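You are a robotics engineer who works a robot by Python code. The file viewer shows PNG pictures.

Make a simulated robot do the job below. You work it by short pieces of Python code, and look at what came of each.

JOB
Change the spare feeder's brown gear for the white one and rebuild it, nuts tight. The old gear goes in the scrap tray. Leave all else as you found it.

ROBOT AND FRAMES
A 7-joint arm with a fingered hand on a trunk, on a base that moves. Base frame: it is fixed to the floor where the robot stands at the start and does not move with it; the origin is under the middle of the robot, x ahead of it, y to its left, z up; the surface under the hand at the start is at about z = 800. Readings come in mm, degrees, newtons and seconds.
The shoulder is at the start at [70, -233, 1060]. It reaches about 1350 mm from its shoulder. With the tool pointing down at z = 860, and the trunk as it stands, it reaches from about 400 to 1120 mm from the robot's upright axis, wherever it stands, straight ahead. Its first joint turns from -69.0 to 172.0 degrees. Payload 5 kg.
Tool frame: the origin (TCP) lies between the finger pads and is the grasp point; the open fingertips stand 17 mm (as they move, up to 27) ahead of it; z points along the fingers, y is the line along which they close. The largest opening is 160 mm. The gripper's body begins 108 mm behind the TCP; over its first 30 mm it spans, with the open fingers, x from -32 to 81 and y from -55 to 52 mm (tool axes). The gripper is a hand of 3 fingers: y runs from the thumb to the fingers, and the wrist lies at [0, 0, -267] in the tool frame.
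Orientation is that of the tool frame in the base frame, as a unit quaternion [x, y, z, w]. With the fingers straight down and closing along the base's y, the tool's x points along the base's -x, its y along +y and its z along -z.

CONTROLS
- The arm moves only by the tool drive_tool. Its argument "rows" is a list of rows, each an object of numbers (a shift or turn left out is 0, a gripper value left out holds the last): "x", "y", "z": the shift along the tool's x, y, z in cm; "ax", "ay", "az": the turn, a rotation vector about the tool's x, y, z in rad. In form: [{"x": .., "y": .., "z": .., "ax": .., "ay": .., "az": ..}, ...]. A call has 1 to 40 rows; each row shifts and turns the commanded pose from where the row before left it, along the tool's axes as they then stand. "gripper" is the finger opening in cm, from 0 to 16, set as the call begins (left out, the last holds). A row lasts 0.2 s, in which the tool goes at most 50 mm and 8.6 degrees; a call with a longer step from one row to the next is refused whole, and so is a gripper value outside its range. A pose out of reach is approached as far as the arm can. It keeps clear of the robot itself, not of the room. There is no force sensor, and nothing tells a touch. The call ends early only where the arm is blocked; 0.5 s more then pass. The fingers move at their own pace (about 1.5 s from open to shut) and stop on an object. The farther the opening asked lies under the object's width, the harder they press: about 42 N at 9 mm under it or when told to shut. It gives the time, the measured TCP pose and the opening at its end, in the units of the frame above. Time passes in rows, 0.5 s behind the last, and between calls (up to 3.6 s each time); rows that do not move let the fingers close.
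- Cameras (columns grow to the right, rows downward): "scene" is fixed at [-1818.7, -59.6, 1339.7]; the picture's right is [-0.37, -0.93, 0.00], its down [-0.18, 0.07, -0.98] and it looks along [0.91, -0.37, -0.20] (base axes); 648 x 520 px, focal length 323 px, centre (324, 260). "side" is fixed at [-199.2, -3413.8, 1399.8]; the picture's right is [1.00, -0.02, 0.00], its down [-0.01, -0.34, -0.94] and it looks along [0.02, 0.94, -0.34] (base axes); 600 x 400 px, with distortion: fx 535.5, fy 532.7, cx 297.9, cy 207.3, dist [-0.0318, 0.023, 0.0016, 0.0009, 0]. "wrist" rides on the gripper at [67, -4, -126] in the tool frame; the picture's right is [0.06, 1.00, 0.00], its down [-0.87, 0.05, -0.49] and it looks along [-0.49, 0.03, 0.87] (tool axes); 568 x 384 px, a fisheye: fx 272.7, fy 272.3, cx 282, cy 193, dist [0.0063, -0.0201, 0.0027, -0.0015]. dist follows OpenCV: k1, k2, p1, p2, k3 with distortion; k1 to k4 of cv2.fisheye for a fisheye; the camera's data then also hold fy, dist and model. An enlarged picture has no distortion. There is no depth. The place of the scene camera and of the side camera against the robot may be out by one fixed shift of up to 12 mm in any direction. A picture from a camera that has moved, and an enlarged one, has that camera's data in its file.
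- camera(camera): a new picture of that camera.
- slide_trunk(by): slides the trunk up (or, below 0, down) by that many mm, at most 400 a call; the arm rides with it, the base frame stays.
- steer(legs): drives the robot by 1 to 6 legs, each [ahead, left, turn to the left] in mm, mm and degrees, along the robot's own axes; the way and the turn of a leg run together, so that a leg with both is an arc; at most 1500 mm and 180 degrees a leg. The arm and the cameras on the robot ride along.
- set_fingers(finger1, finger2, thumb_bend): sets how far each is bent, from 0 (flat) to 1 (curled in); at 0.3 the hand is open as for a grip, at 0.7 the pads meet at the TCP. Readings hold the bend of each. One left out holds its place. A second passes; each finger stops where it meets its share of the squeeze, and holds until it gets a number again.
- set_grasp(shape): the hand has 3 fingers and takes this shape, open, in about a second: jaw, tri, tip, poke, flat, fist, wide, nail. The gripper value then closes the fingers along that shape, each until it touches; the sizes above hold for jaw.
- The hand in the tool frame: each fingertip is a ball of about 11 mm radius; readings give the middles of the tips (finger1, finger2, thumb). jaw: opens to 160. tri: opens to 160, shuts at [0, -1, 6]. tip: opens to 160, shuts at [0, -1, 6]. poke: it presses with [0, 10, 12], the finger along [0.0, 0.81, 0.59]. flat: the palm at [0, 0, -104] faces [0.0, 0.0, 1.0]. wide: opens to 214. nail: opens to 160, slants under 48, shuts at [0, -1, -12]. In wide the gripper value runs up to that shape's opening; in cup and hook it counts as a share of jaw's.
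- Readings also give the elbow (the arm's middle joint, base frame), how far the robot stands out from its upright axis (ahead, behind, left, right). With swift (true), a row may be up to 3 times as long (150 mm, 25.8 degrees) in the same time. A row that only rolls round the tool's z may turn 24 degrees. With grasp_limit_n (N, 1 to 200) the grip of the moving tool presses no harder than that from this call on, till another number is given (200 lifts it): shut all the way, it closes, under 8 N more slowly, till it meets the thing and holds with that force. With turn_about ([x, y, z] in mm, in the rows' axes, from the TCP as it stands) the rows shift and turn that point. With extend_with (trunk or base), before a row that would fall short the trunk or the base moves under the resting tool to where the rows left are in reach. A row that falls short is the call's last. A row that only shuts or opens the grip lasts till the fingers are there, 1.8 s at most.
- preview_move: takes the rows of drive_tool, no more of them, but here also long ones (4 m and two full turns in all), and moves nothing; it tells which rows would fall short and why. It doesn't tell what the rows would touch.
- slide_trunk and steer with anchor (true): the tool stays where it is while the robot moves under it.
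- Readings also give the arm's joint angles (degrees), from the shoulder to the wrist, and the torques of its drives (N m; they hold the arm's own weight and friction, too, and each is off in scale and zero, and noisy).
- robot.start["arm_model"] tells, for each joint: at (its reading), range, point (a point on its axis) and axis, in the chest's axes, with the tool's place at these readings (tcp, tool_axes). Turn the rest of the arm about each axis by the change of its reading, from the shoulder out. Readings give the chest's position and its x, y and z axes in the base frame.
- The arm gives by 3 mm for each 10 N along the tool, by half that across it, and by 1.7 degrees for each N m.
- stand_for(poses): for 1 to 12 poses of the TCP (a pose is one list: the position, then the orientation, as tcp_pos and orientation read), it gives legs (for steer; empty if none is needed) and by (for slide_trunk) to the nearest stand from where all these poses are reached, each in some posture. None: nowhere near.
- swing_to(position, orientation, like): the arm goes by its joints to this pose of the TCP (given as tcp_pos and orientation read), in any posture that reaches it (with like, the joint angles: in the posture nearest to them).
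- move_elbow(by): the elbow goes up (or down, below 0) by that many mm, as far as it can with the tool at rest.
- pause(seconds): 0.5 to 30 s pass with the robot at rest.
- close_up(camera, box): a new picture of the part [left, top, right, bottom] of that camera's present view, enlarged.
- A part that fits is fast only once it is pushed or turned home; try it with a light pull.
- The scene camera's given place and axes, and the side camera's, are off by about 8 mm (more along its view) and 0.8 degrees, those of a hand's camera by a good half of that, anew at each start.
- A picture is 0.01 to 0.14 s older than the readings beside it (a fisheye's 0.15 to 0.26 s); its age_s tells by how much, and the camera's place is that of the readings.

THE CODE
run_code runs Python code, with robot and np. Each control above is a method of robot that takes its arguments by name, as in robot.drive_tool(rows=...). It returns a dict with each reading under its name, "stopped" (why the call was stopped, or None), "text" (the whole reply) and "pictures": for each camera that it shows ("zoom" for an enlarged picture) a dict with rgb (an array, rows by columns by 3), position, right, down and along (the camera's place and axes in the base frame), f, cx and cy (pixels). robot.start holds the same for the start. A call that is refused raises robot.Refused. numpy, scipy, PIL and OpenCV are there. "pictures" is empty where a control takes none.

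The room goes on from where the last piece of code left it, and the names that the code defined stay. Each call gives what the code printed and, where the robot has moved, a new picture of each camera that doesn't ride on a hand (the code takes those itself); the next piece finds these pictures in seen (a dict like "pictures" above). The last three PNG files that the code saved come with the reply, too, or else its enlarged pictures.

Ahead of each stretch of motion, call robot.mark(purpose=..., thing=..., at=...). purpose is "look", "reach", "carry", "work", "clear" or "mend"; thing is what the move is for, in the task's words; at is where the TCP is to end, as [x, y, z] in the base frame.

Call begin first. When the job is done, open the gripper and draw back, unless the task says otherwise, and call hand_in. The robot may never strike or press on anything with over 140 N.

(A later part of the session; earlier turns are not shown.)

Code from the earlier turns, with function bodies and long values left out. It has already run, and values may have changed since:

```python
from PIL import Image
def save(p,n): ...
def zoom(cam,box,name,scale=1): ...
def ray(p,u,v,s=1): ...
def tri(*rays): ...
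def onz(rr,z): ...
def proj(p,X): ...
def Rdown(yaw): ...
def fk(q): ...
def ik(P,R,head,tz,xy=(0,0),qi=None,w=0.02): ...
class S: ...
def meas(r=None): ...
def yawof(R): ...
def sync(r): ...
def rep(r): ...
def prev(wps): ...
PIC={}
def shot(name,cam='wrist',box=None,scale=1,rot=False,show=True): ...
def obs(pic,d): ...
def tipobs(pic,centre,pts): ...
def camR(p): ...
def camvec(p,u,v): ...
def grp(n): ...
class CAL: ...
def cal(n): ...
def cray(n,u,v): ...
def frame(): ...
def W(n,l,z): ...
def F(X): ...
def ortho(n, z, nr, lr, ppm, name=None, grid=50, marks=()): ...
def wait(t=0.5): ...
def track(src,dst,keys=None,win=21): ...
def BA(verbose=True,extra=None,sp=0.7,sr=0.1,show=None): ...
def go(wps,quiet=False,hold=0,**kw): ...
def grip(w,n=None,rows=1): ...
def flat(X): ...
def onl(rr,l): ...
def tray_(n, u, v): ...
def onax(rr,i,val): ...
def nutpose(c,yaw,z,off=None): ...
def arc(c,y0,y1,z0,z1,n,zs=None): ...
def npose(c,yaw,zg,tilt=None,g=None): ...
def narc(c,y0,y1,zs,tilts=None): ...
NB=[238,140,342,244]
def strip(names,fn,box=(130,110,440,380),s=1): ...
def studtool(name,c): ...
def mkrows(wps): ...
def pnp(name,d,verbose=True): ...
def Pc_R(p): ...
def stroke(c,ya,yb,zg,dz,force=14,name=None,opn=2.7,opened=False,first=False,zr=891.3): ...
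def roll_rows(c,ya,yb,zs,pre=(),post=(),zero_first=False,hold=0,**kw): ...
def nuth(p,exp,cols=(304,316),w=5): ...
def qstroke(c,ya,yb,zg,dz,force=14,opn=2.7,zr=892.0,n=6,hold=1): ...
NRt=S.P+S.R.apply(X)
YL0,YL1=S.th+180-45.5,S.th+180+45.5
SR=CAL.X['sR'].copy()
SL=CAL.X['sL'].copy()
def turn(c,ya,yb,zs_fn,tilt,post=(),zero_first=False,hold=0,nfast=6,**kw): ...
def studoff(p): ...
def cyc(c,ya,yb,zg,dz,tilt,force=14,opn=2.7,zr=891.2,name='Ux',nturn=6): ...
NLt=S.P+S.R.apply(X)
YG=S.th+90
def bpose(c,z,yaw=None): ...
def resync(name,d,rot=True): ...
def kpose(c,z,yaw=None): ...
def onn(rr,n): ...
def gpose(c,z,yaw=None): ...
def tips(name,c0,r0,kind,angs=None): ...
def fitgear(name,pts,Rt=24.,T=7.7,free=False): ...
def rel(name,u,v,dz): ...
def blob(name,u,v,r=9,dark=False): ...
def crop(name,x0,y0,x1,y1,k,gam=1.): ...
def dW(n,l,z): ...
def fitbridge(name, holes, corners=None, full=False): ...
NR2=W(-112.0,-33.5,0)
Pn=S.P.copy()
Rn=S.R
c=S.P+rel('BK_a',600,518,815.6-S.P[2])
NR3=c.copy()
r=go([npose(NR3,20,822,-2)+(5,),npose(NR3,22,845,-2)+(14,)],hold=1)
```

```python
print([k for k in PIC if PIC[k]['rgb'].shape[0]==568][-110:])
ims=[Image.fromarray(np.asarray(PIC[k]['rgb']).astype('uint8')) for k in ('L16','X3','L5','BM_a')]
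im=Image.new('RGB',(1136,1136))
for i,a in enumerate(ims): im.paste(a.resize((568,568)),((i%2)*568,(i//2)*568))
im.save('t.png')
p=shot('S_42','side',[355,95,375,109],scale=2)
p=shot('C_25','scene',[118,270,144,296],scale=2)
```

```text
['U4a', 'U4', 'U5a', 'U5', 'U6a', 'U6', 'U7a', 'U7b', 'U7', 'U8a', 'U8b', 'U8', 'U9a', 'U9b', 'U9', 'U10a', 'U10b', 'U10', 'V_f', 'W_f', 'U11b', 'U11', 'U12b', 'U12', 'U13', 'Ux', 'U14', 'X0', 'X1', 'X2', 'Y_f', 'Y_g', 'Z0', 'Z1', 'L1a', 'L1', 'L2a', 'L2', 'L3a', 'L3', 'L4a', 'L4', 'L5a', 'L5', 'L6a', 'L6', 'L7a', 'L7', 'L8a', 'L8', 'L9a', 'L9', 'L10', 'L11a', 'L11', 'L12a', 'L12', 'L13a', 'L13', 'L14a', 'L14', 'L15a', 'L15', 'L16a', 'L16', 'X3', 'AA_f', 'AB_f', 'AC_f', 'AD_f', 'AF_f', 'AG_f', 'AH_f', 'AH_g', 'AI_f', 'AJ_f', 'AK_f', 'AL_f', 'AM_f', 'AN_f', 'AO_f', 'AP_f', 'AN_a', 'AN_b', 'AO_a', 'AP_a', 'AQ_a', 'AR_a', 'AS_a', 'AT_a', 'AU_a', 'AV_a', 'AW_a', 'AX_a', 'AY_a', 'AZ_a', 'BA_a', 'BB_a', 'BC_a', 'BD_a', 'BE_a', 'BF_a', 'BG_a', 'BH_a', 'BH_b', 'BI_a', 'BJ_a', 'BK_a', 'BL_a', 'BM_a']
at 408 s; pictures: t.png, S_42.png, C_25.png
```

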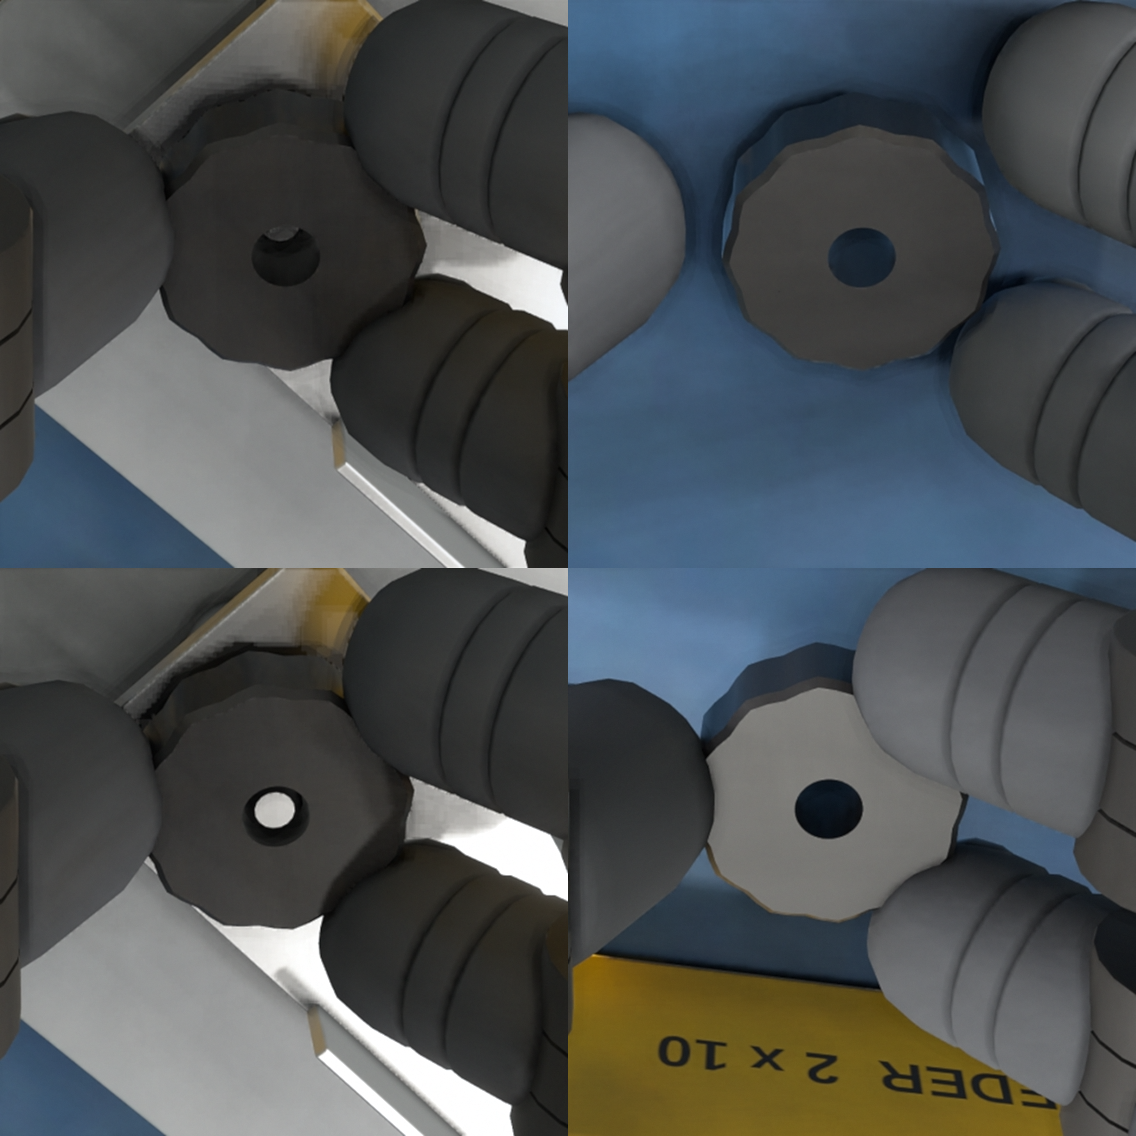

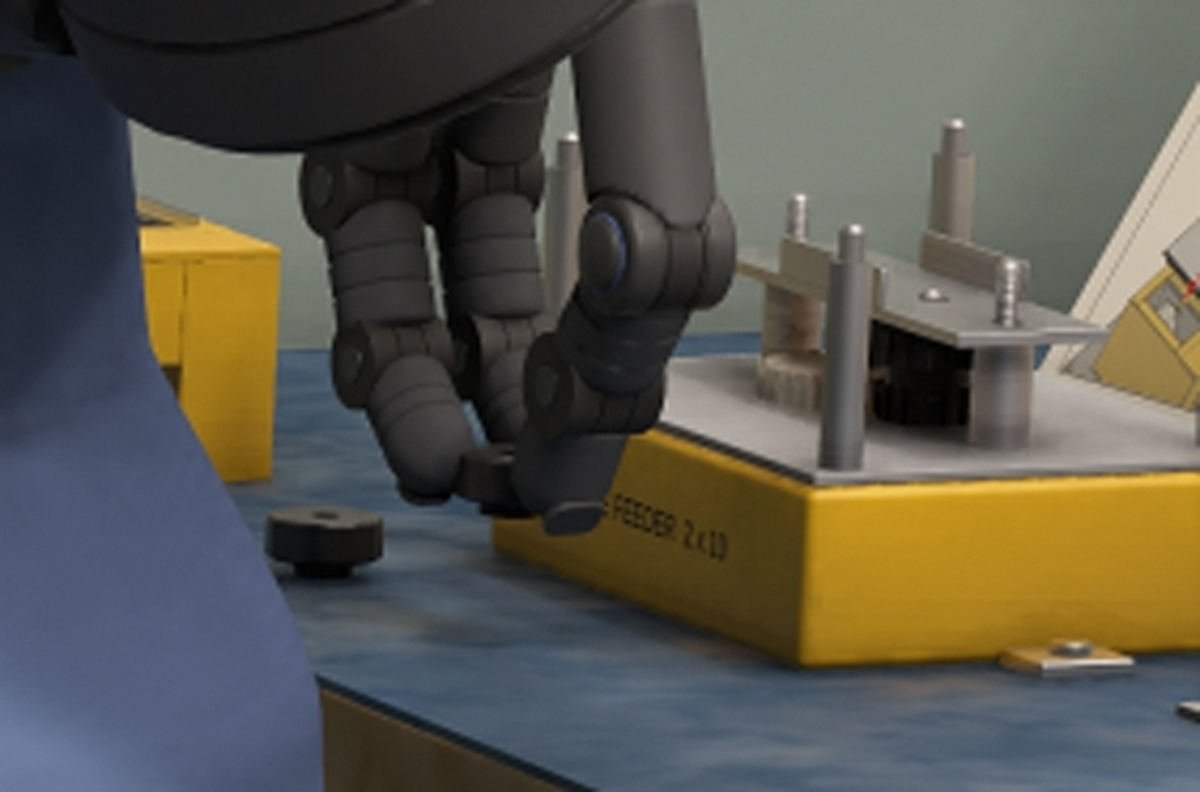

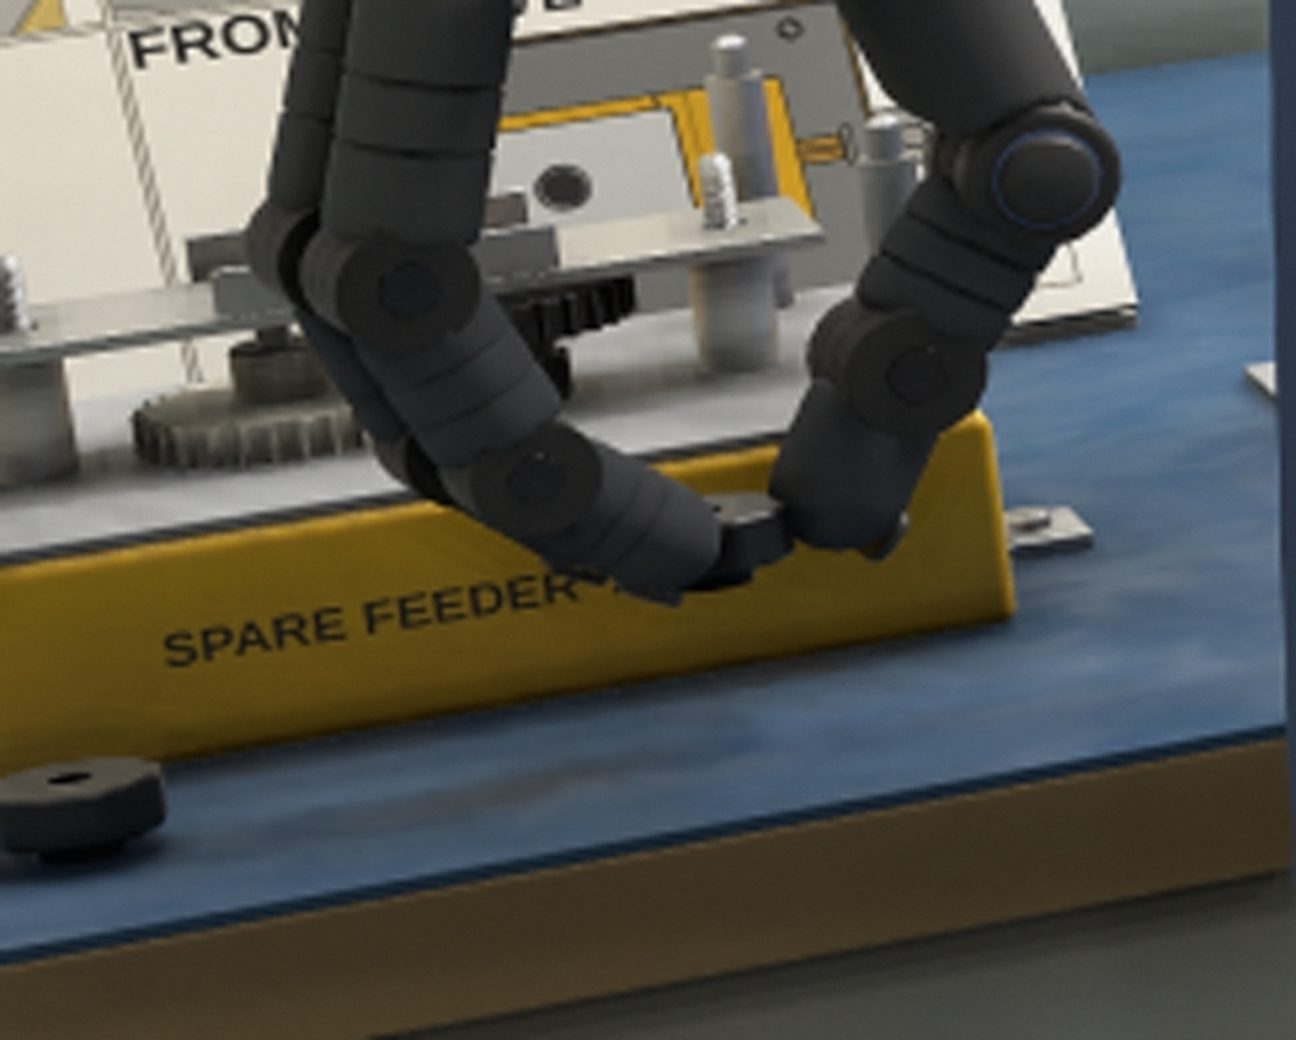

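```python
o,d=tray_('BM_a',391,361);GH=o+d*(3.9-o[2])/d[2];print('nut top centre in tool',GH)
GHa=GH+np.array([0,0.04,1.1])
def hp(c,yaw,ztop,tilt=-2): return npose(c,yaw,ztop,tilt,GH)
r=go([hp(W(-108,-33,0),30,895)+(25,8.4),hp(W(-85,-38,0),42,928)+(35,8.4),hp(W(-20,-53,0),62,932)+(33,8.4),hp(SR,66,922)+(22,8.4),hp(SR,66,907)+(8,)],hold=3);print(r['fingertips'])
p=shot('BN_a','wrist',[160,20,410,320],scale=2.2)
p=shot('S_43','side',[368,93,382,103],scale=2)
p=shot('C_26','scene',[116,262,142,288],scale=2)
```

```text
nut top centre in tool [0.41 0.69 3.9 ]
t 411.3 P [411.  289.8 910.7] err [ 1.7  0.6 -0.2] yaw 66.2 rerr [-0.1 -0.2  0.2] w 15.3 stop None 
   q [128.5, 22.9, -107.5, 123.7, -66.7, 28.6, 75.0] tq [45.05, 2.2, 13.06, -5.45, 0.42, 0.16, 0.0]
[[15.1, 13.1, 5.3], [-15.0, 15.6, 5.8], [-0.2, -22.8, 4.6]]
at 411 s; pictures: scene, side, BN_a.png, S_43.png, C_26.png
```

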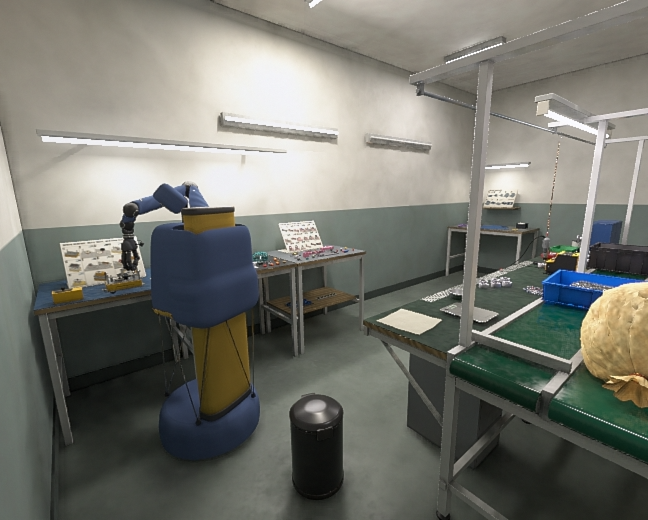

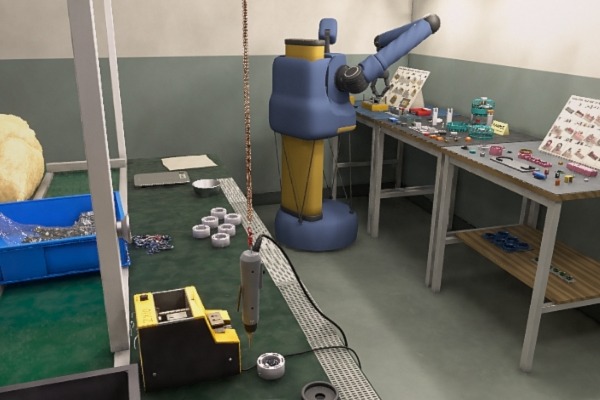

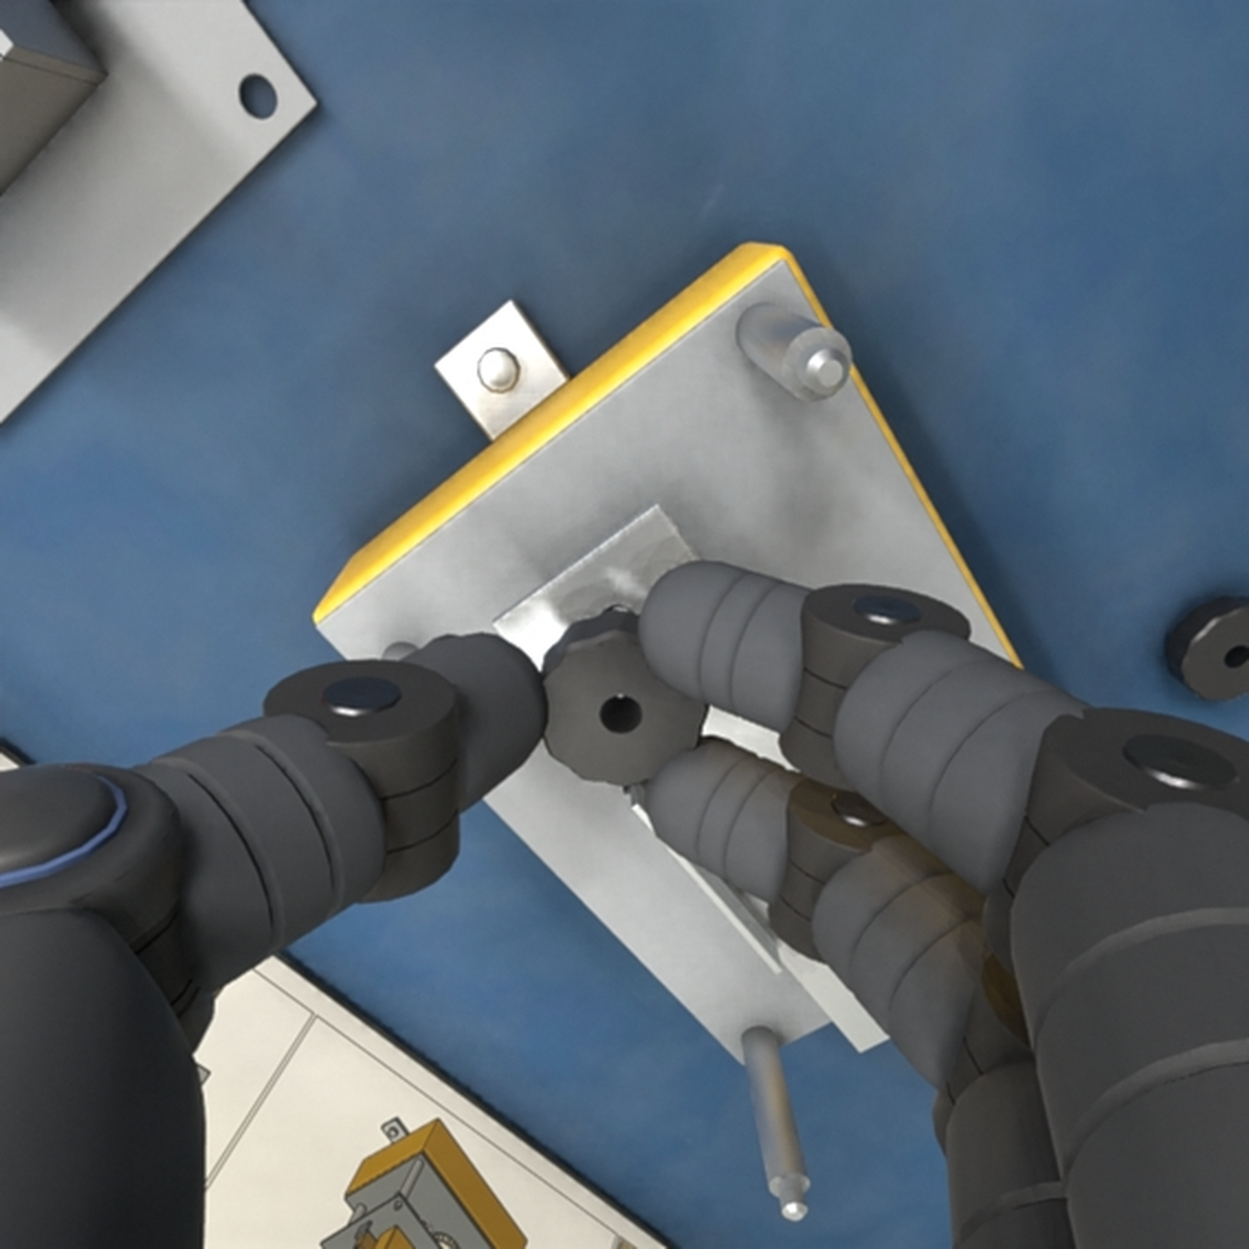

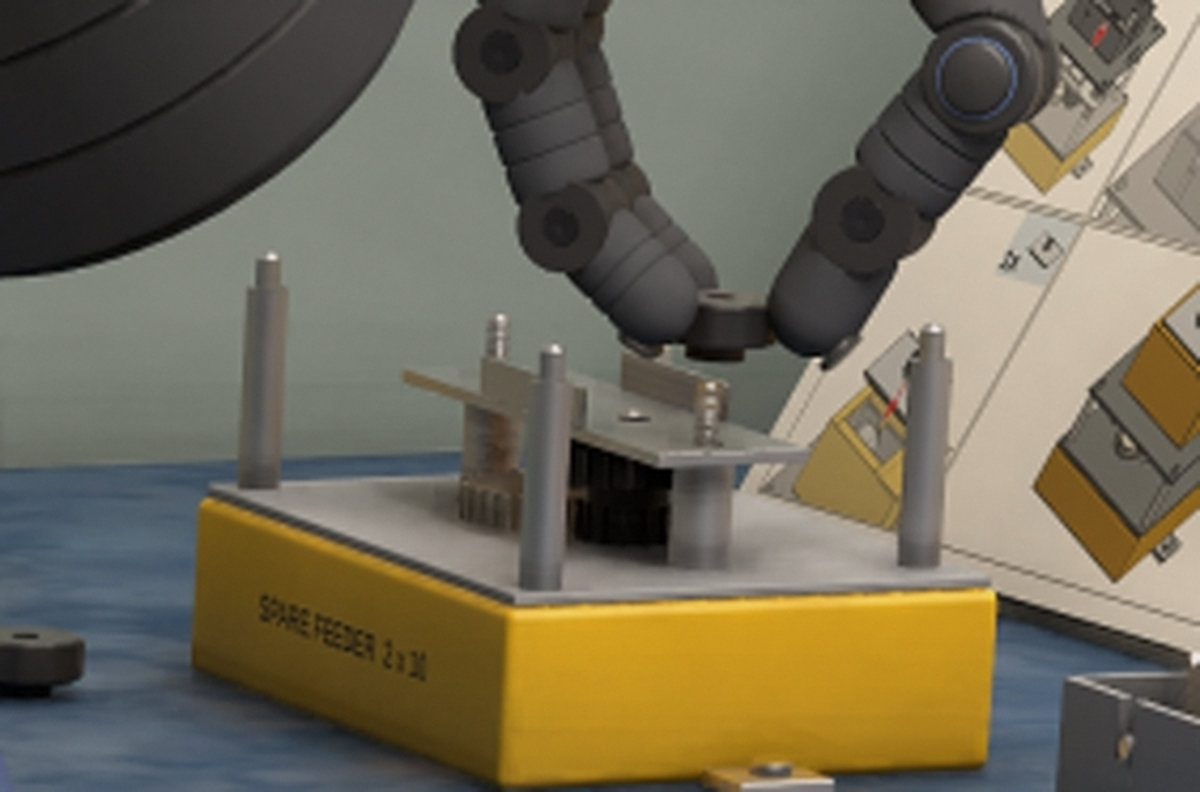

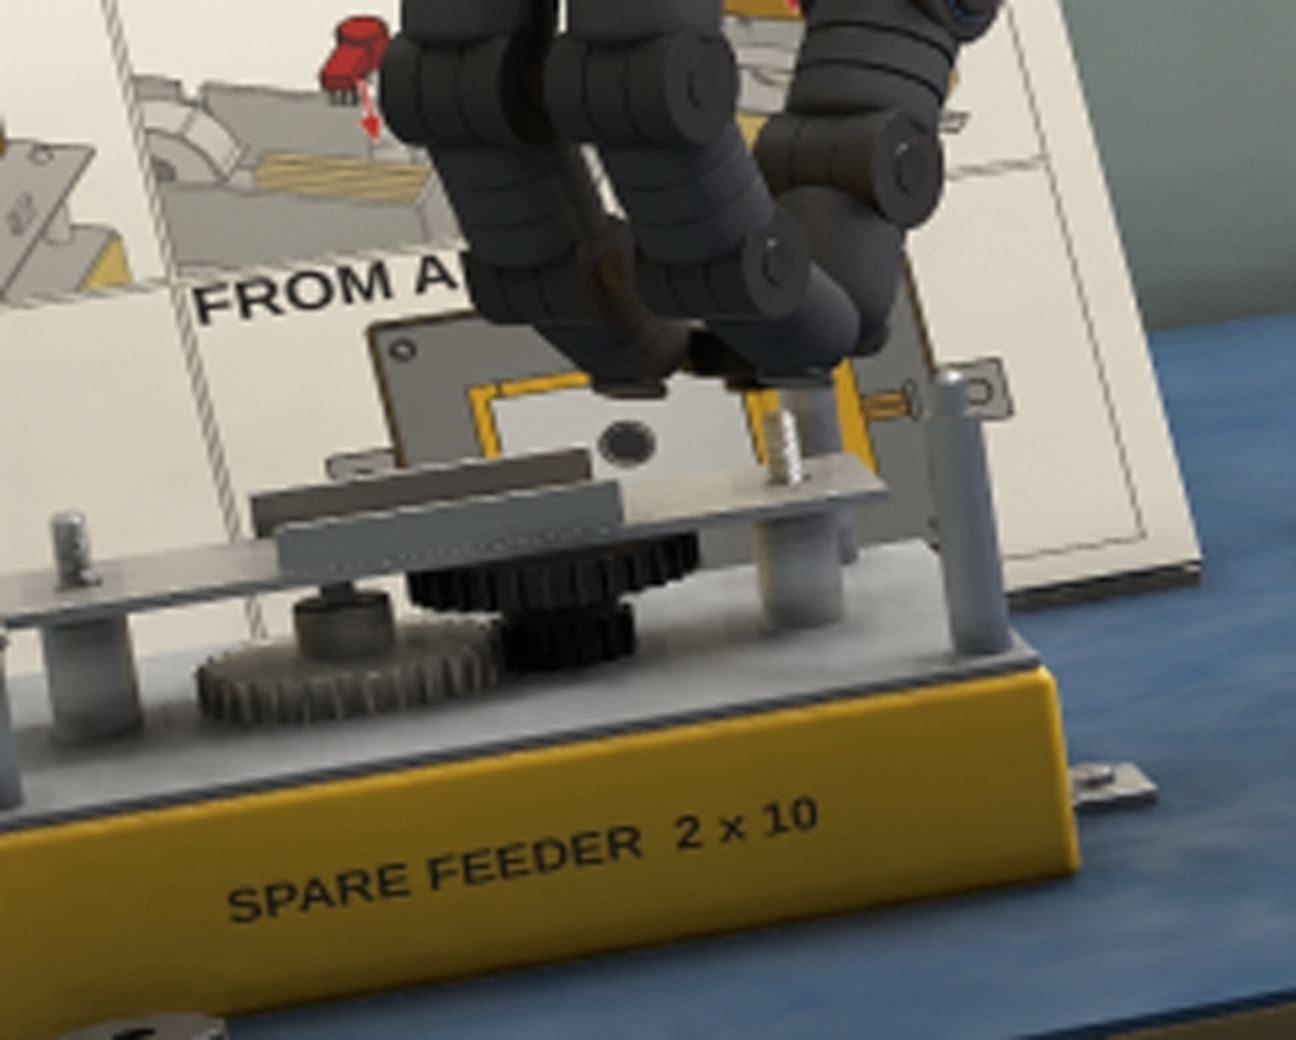

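```python
print({k:F(v).round(1) for k,v in CAL.X.items()})
Pv,Rv=pnp('BN_a',dict(pFR=(825,368),pBL=(793,1211),plFR=(787,259),plBR=(316,625)))
p=shot('BN_b','wrist',NB,scale=1.5)
for zt in (906,907,908): print(zt,(F(onz(cray('BN_a',620.5,713.5),zt))-F(SR)).round(2))
B=crop('S_43',310,125,410,245,9,0.6);B.save('t2.png')
A=crop('C_26',320,150,440,270,8,0.45);A.save('t1.png')
```

```text
{'bFL': array([-60.2,  88. , 802.7]), 'bFR': array([-61. , -88.8, 803.5]), 'cBL': array([ 31.6,  62.1, 952.7]), 'cBR': array([ 31.3, -62.4, 952.7]), 'cFL': array([-31.3,  62. , 952.8]), 'cFR': array([-31.2, -62.3, 952.7]), 'dBL': array([ 58.9,  87.3, 895.9]), 'dBR': array([ 58.5, -87.7, 895.8]), 'dFL': array([-58.5,  87.3, 895.9]), 'dFR': array([-58.5, -87.6, 895.8]), 'knob': array([  0.1,  15.4, 972.1]), 'pBL': array([ 49.9,  78.8, 900.8]), 'pBR': array([ 49.9, -69.9, 901. ]), 'pFL': array([-49.3,  78.9, 900.8]), 'pFR': array([-49.5, -79.9, 900.9]), 'wg': array([ 16. , 293.3, 821. ]), 'hBL': array([ 29. ,  58.9, 932.4]), 'hBR': array([ 28.6, -59.9, 932.3]), 'hFL': array([-28.6,  59.1, 932.3]), 'hFR': array([-28.5, -59.7, 932.3]), 'red': array([ 17.1, -34.3, 940.2]), 'tabB': array([  11.4, -111.1,  806.8]), 'tabF': array([ -11.5, -111.1,  806.1]), 'aR': array([  0.1, -18. , 875.9]), 'brBR': array([ 18.9, -71.8, 873.8]), 'brFR': array([-18.6, -71.8, 874.4]), 'flBL': array([ 18.1,  26.9, 883.1]), 'flBR': array([ 17.8, -28.2, 883.1]), 'flFL': array([-17.8,  27.1, 883.1]), 'flFR': array([-17.9, -28. , 883.1]), 'plBL': array([ 59.4,  86.4, 846.2]), 'plBR': array([ 59.1, -87.5, 846.3]), 'plFL': array([-58.9,  86.4, 846.3]), 'plFR': array([-59.4, -87.3, 846.4]), 'sL': array([  0.3,  56.9, 889.1]), 'sR': array([  0.1, -58.1, 888.6]), 'aL': array([  0.3,  16.9, 875.8]), 'brFL': array([-18.7,  70.3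, 875.4]), 'brBL': array([ 18.8,  70.5, 875.1]), 'nutR': array([-109.9,  -33.1,  816.7])}
pnp true-cmd [1.52 1.96 0.94] rot vs cmd [-0.27 -0.24  0.3 ] res [2.1 1.  3.2 1.9]
906 [ 2.66  1.78 17.18]
907 [ 2.37  1.34 18.18]
908 [ 2.09  0.89 19.18]
at 411 s; pictures: BN_b.png, t2.png, t1.png
```

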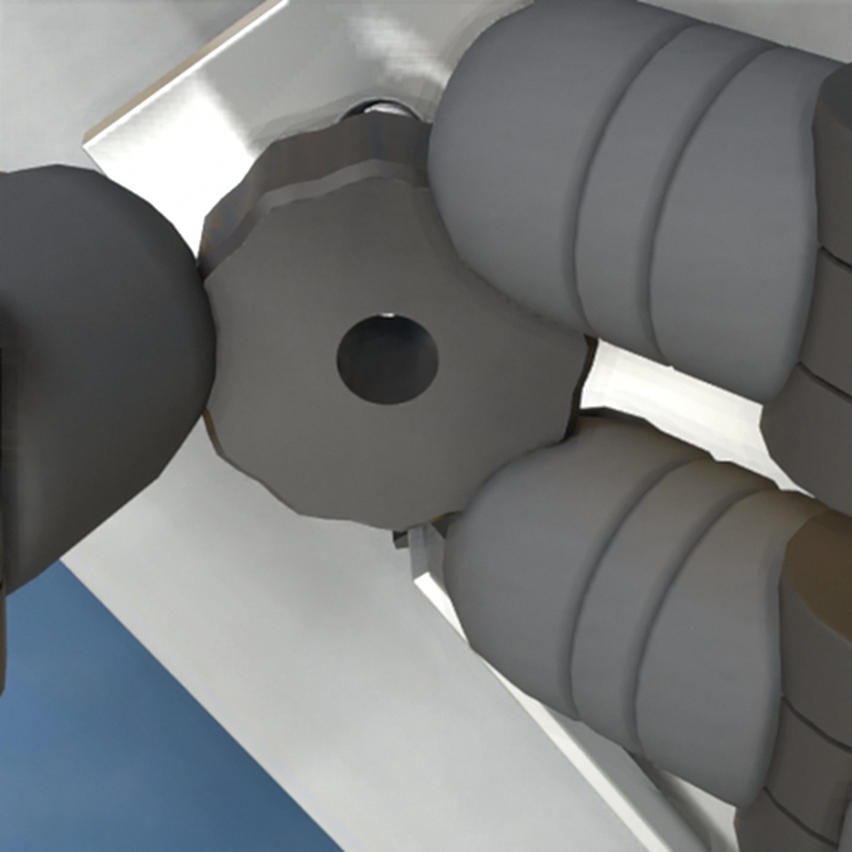

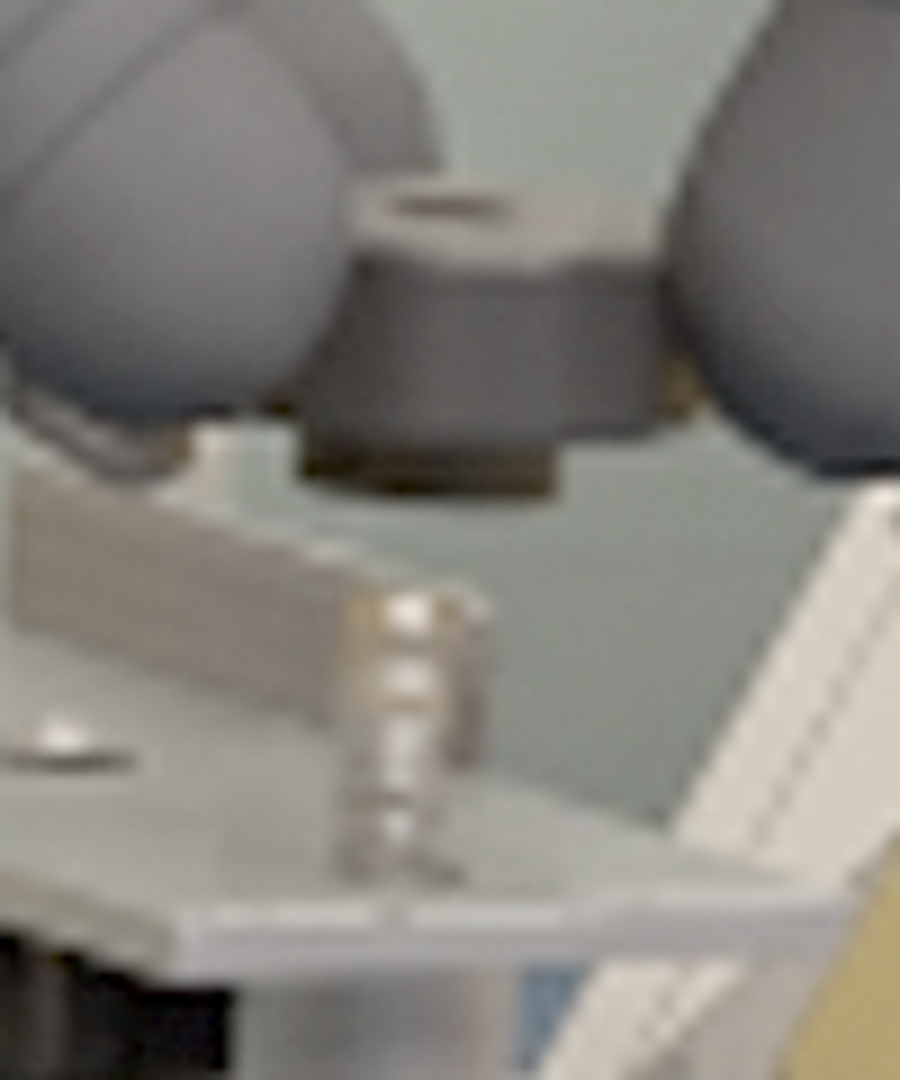

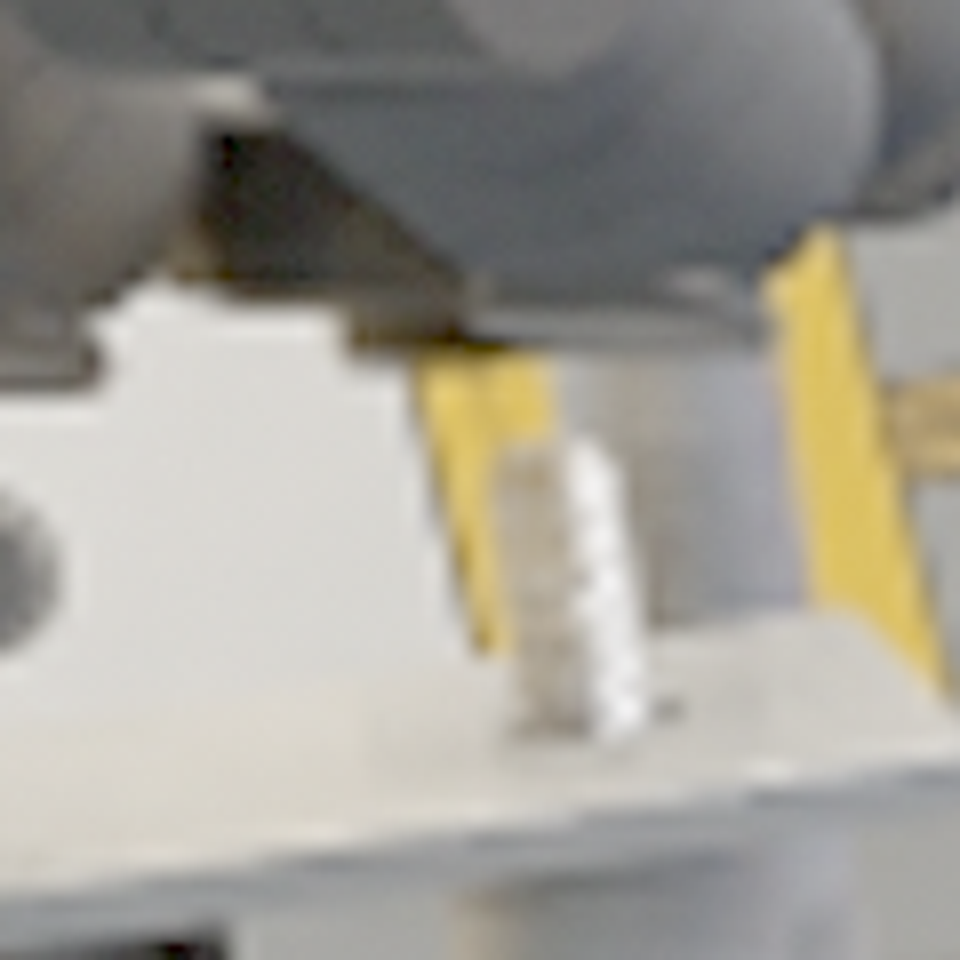

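```python
S.P=S.P+dW(1.75,1.1,1.1)
r=go([hp(SR,66,904.2)+(5,)],hold=2)
p=shot('BO_a','wrist',NB,scale=1.5)
p=shot('S_44','side',[368,93,382,103],show=False)
p=shot('C_27','scene',[116,262,142,288],show=False)
B=crop('S_44',310,125,410,245,9,0.6);B.save('t2.png')
A=crop('C_27',320,150,440,270,8,0.45);A.save('t1.png')
```

```text
t 412.0 P [409.1 289.2 906.4] err [-0.1  0.1 -1.6] yaw 66.2 rerr [-0.1 -0.2  0.2] w 15.3 stop None 
   q [128.2, 22.9, -107.6, 124.1, -66.6, 28.1, 75.4] tq [46.72, 2.88, 12.53, -4.27, 0.46, 0.03, 0.02]
at 412 s; pictures: scene, side, BO_a.png, t2.png, t1.png
```

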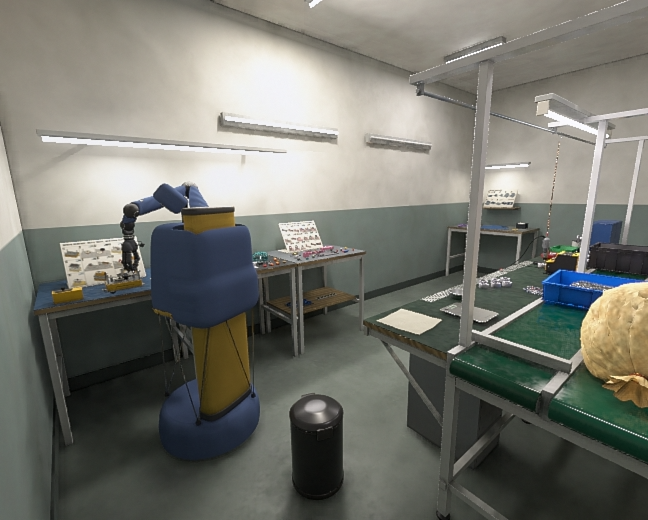

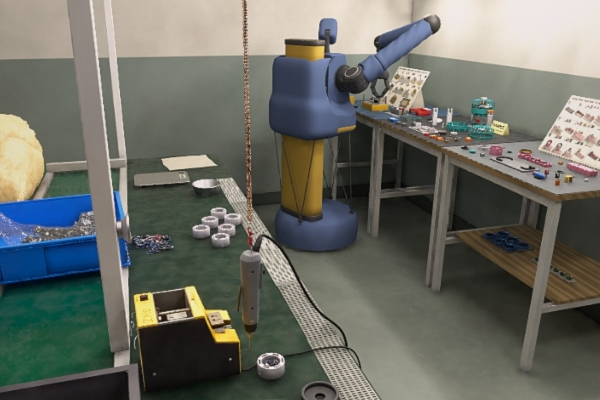

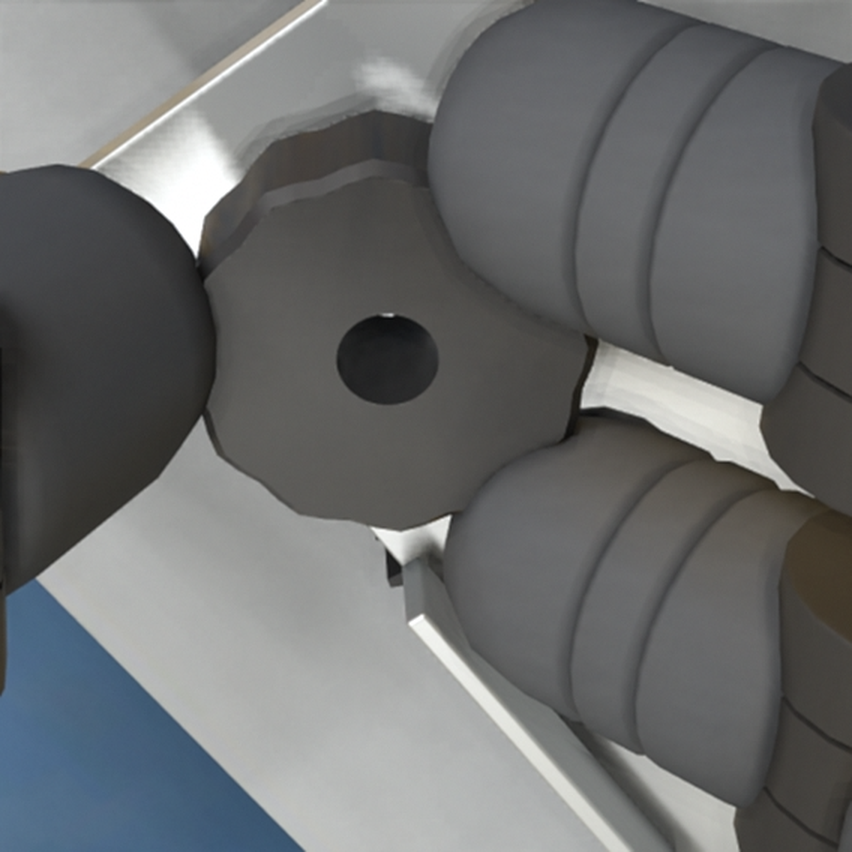

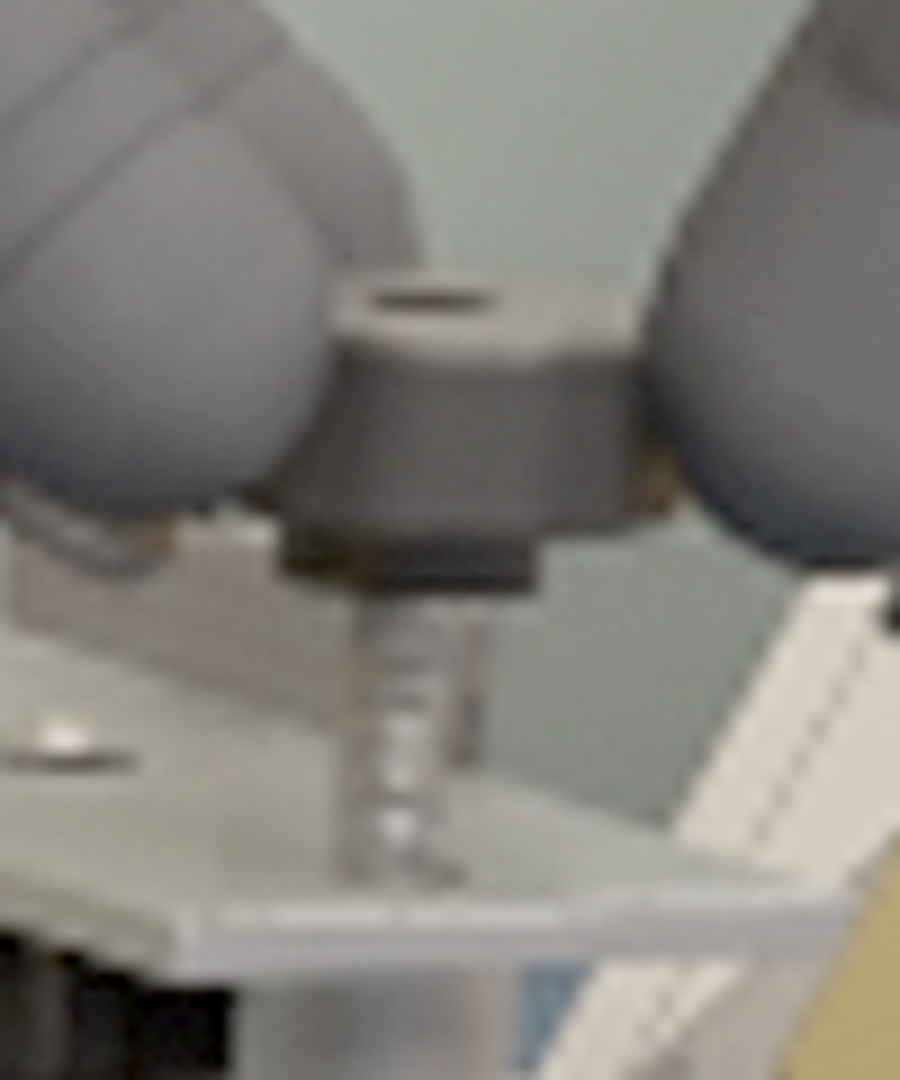

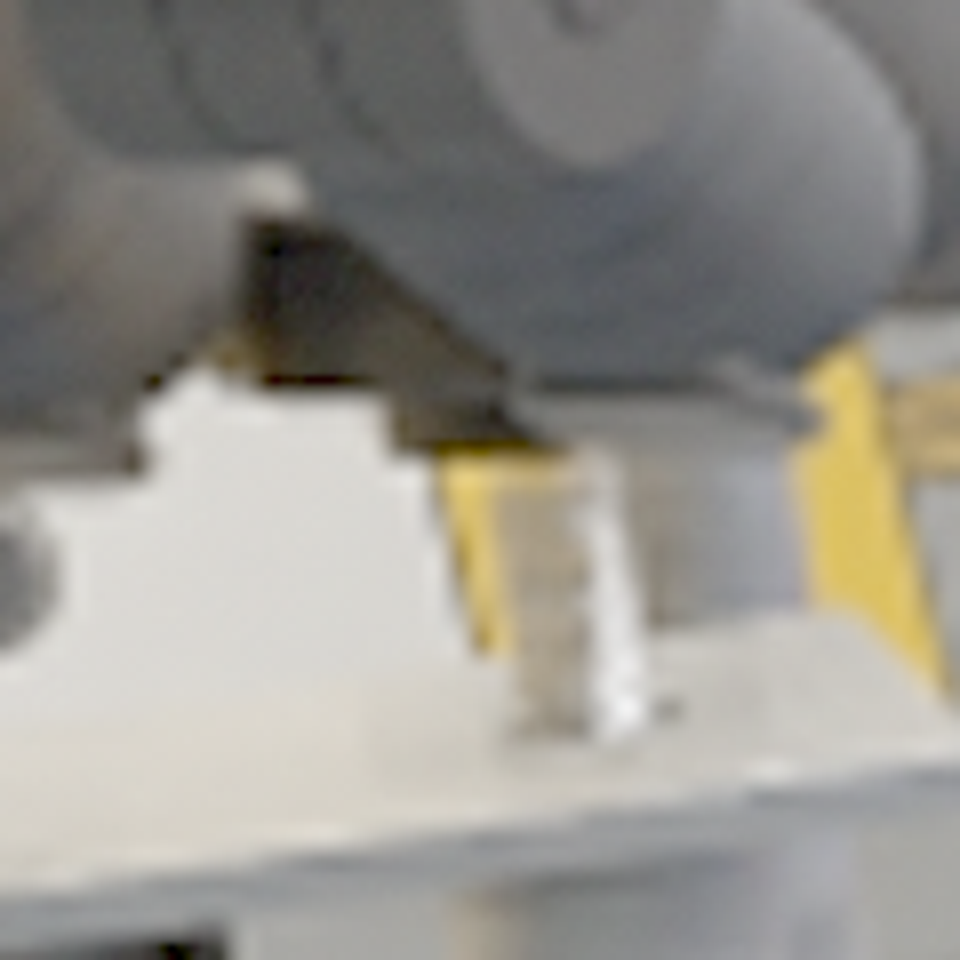

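```python
S.P=S.P+np.array([0,0,-0.5])
GH=np.array([0.4,0.6,3.9]);GB2=GH+[0,0,13]
P1,R1=npose(SR,66,902.5-13,0,GB2)
r=go([(P1,R1,5),hp(SR,66,893.0,0)+(2.4,)],hold=2)
p=shot('BP_a','wrist',NB,scale=1.5);print(studoff(p))
p=shot('S_45','side',[368,93,382,103],show=False)
B=crop('S_45',310,125,410,245,9,0.6);B.save('t2.png')
```

```text
t 413.5 P [409.  288.4 894.8] err [-0.1 -0.8 -2.1] yaw 66.2 rerr [-0.1 -0.2  0.2] w 15.0 stop None 
   q [128.3, 21.3, -108.5, 124.4, -66.9, 26.9, 76.2] tq [46.66, 2.97, 11.8, -3.48, -0.17, 0.27, 0.01]
[259.9, 221.9, 966.0, 267.7, 30.7, 45.8]
at 414 s; pictures: scene, side, BP_a.png, t2.png
```

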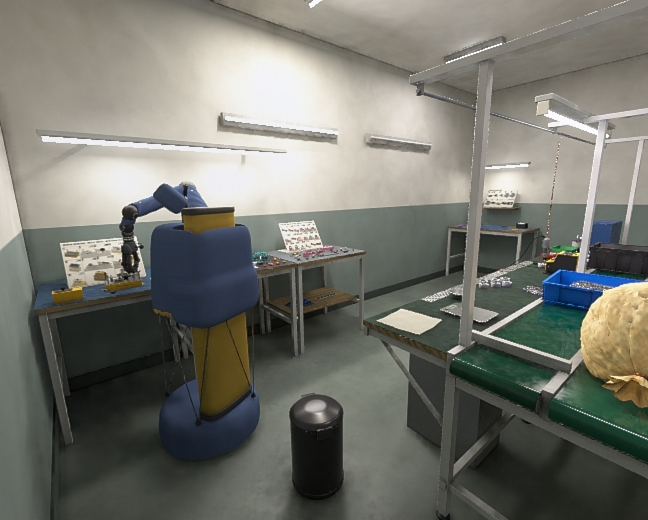

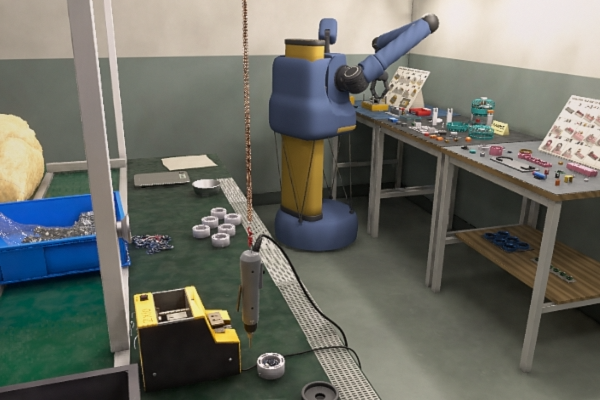

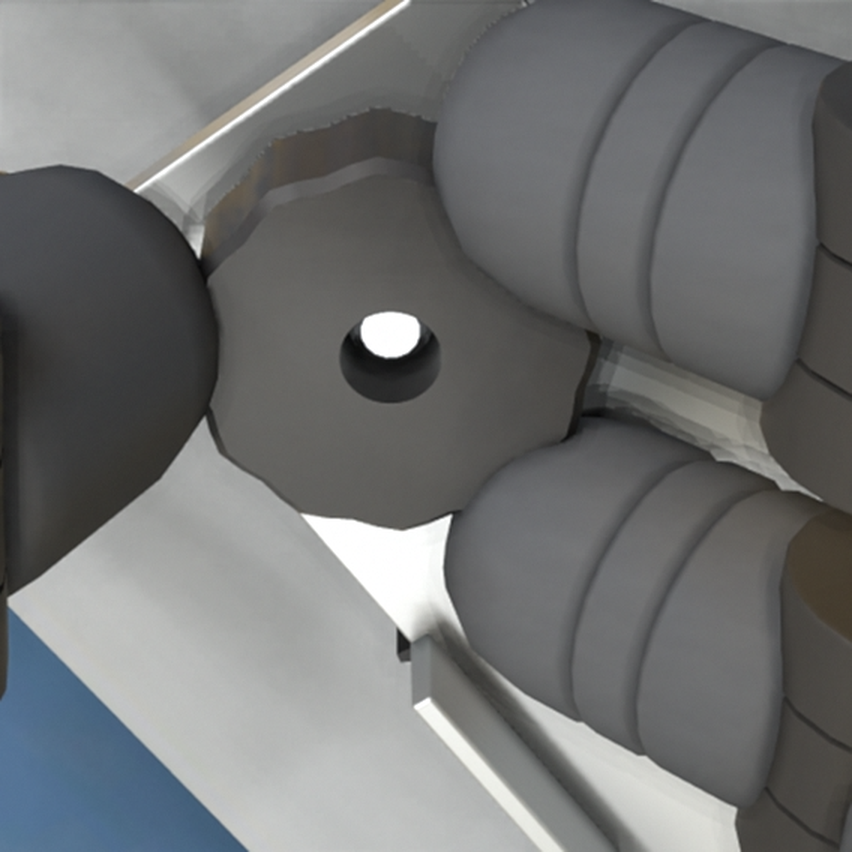

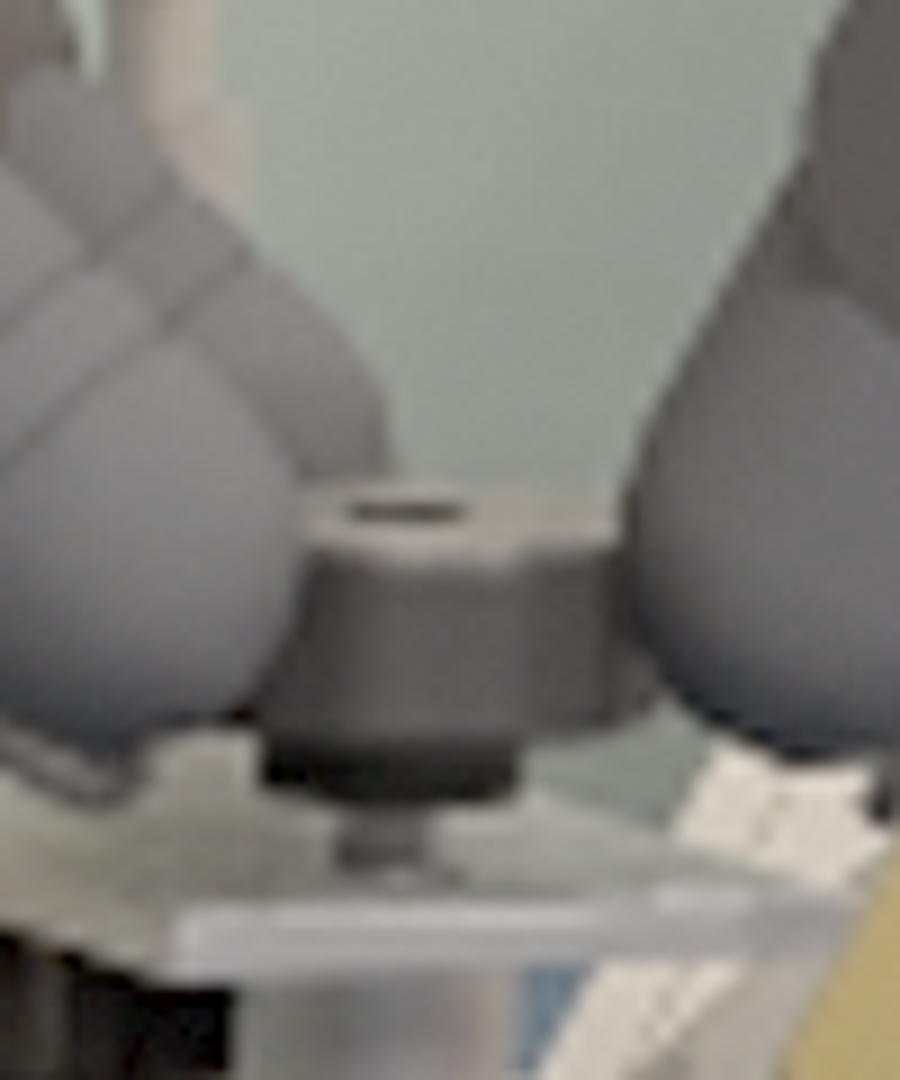

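```python
robot.mark(purpose='work',thing='right nut',at=[float(v) for v in npose(SR,-25,888.5,0)[0]])
wps=[hp(SR,66-91*(i+1)/6,892.6-0.3*(i+1)/6,0)+(50,23.5) for i in range(6)]
r=go(wps,hold=1)
p=shot('RN1','wrist',NB,scale=1.5);print(studoff(p),r['fingertips'])
for k in ['U10','U11','U12','U13','U14','L11','L12','L13','L14','L15','L16']:
    print(k,studoff(PIC[k]),PIC[k]['cmd'][0][2].round(1))
```

```text
t 415.1 P [406.7 288.8 896. ] err [-1.8  0.4 -0.2] yaw -25.0 rerr [-0.  -0.2  0. ] w 14.4 stop None 
   q [124.3, 22.3, -103.7, 124.4, -72.0, 25.6, 166.8] tq [45.96, 4.21, 12.46, -2.2, -0.46, 0.35, 0.19]
[264.6, 223.4, 1007.0, 268.8, 29.8, 45.4] [[15.2, 13.5, 6.4], [-15.0, 15.6, 5.8], [-1.3, -22.0, 5.0]]
U10 [264.2, 248.1, 1003.0, 291.1, 27.1, 43.0] 894.4
U11 [286.5, 232.9, 1024.0, 277.1, 28.1, 44.2] 895.5
U12 [283.0, 229.2, 1001.0, 274.2, 29.2, 45.0] 895.7
U13 [283.2, 232.6, 975.0, 278.2, 30.2, 45.6] 896.0
U14 [284.5, 225.8, 453.0, 278.3, 42.3, 52.5] 896.4
L11 [276.9, 239.0, 1044.0, 282.0, 26.0, 43.1] 894.0
L12 [276.3, 242.0, 997.0, 285.8, 27.8, 43.9] 894.3
L13 [276.8, 240.0, 964.0, 284.0, 28.0, 44.0] 894.5
L14 [276.8, 235.3, 942.0, 280.3, 29.3, 45.0] 894.8
L15 [278.4, 235.8, 879.0, 281.4, 31.4, 45.6] 896.2
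L16 None 896.5
at 415 s; pictures: scene, side, RN1.png
```

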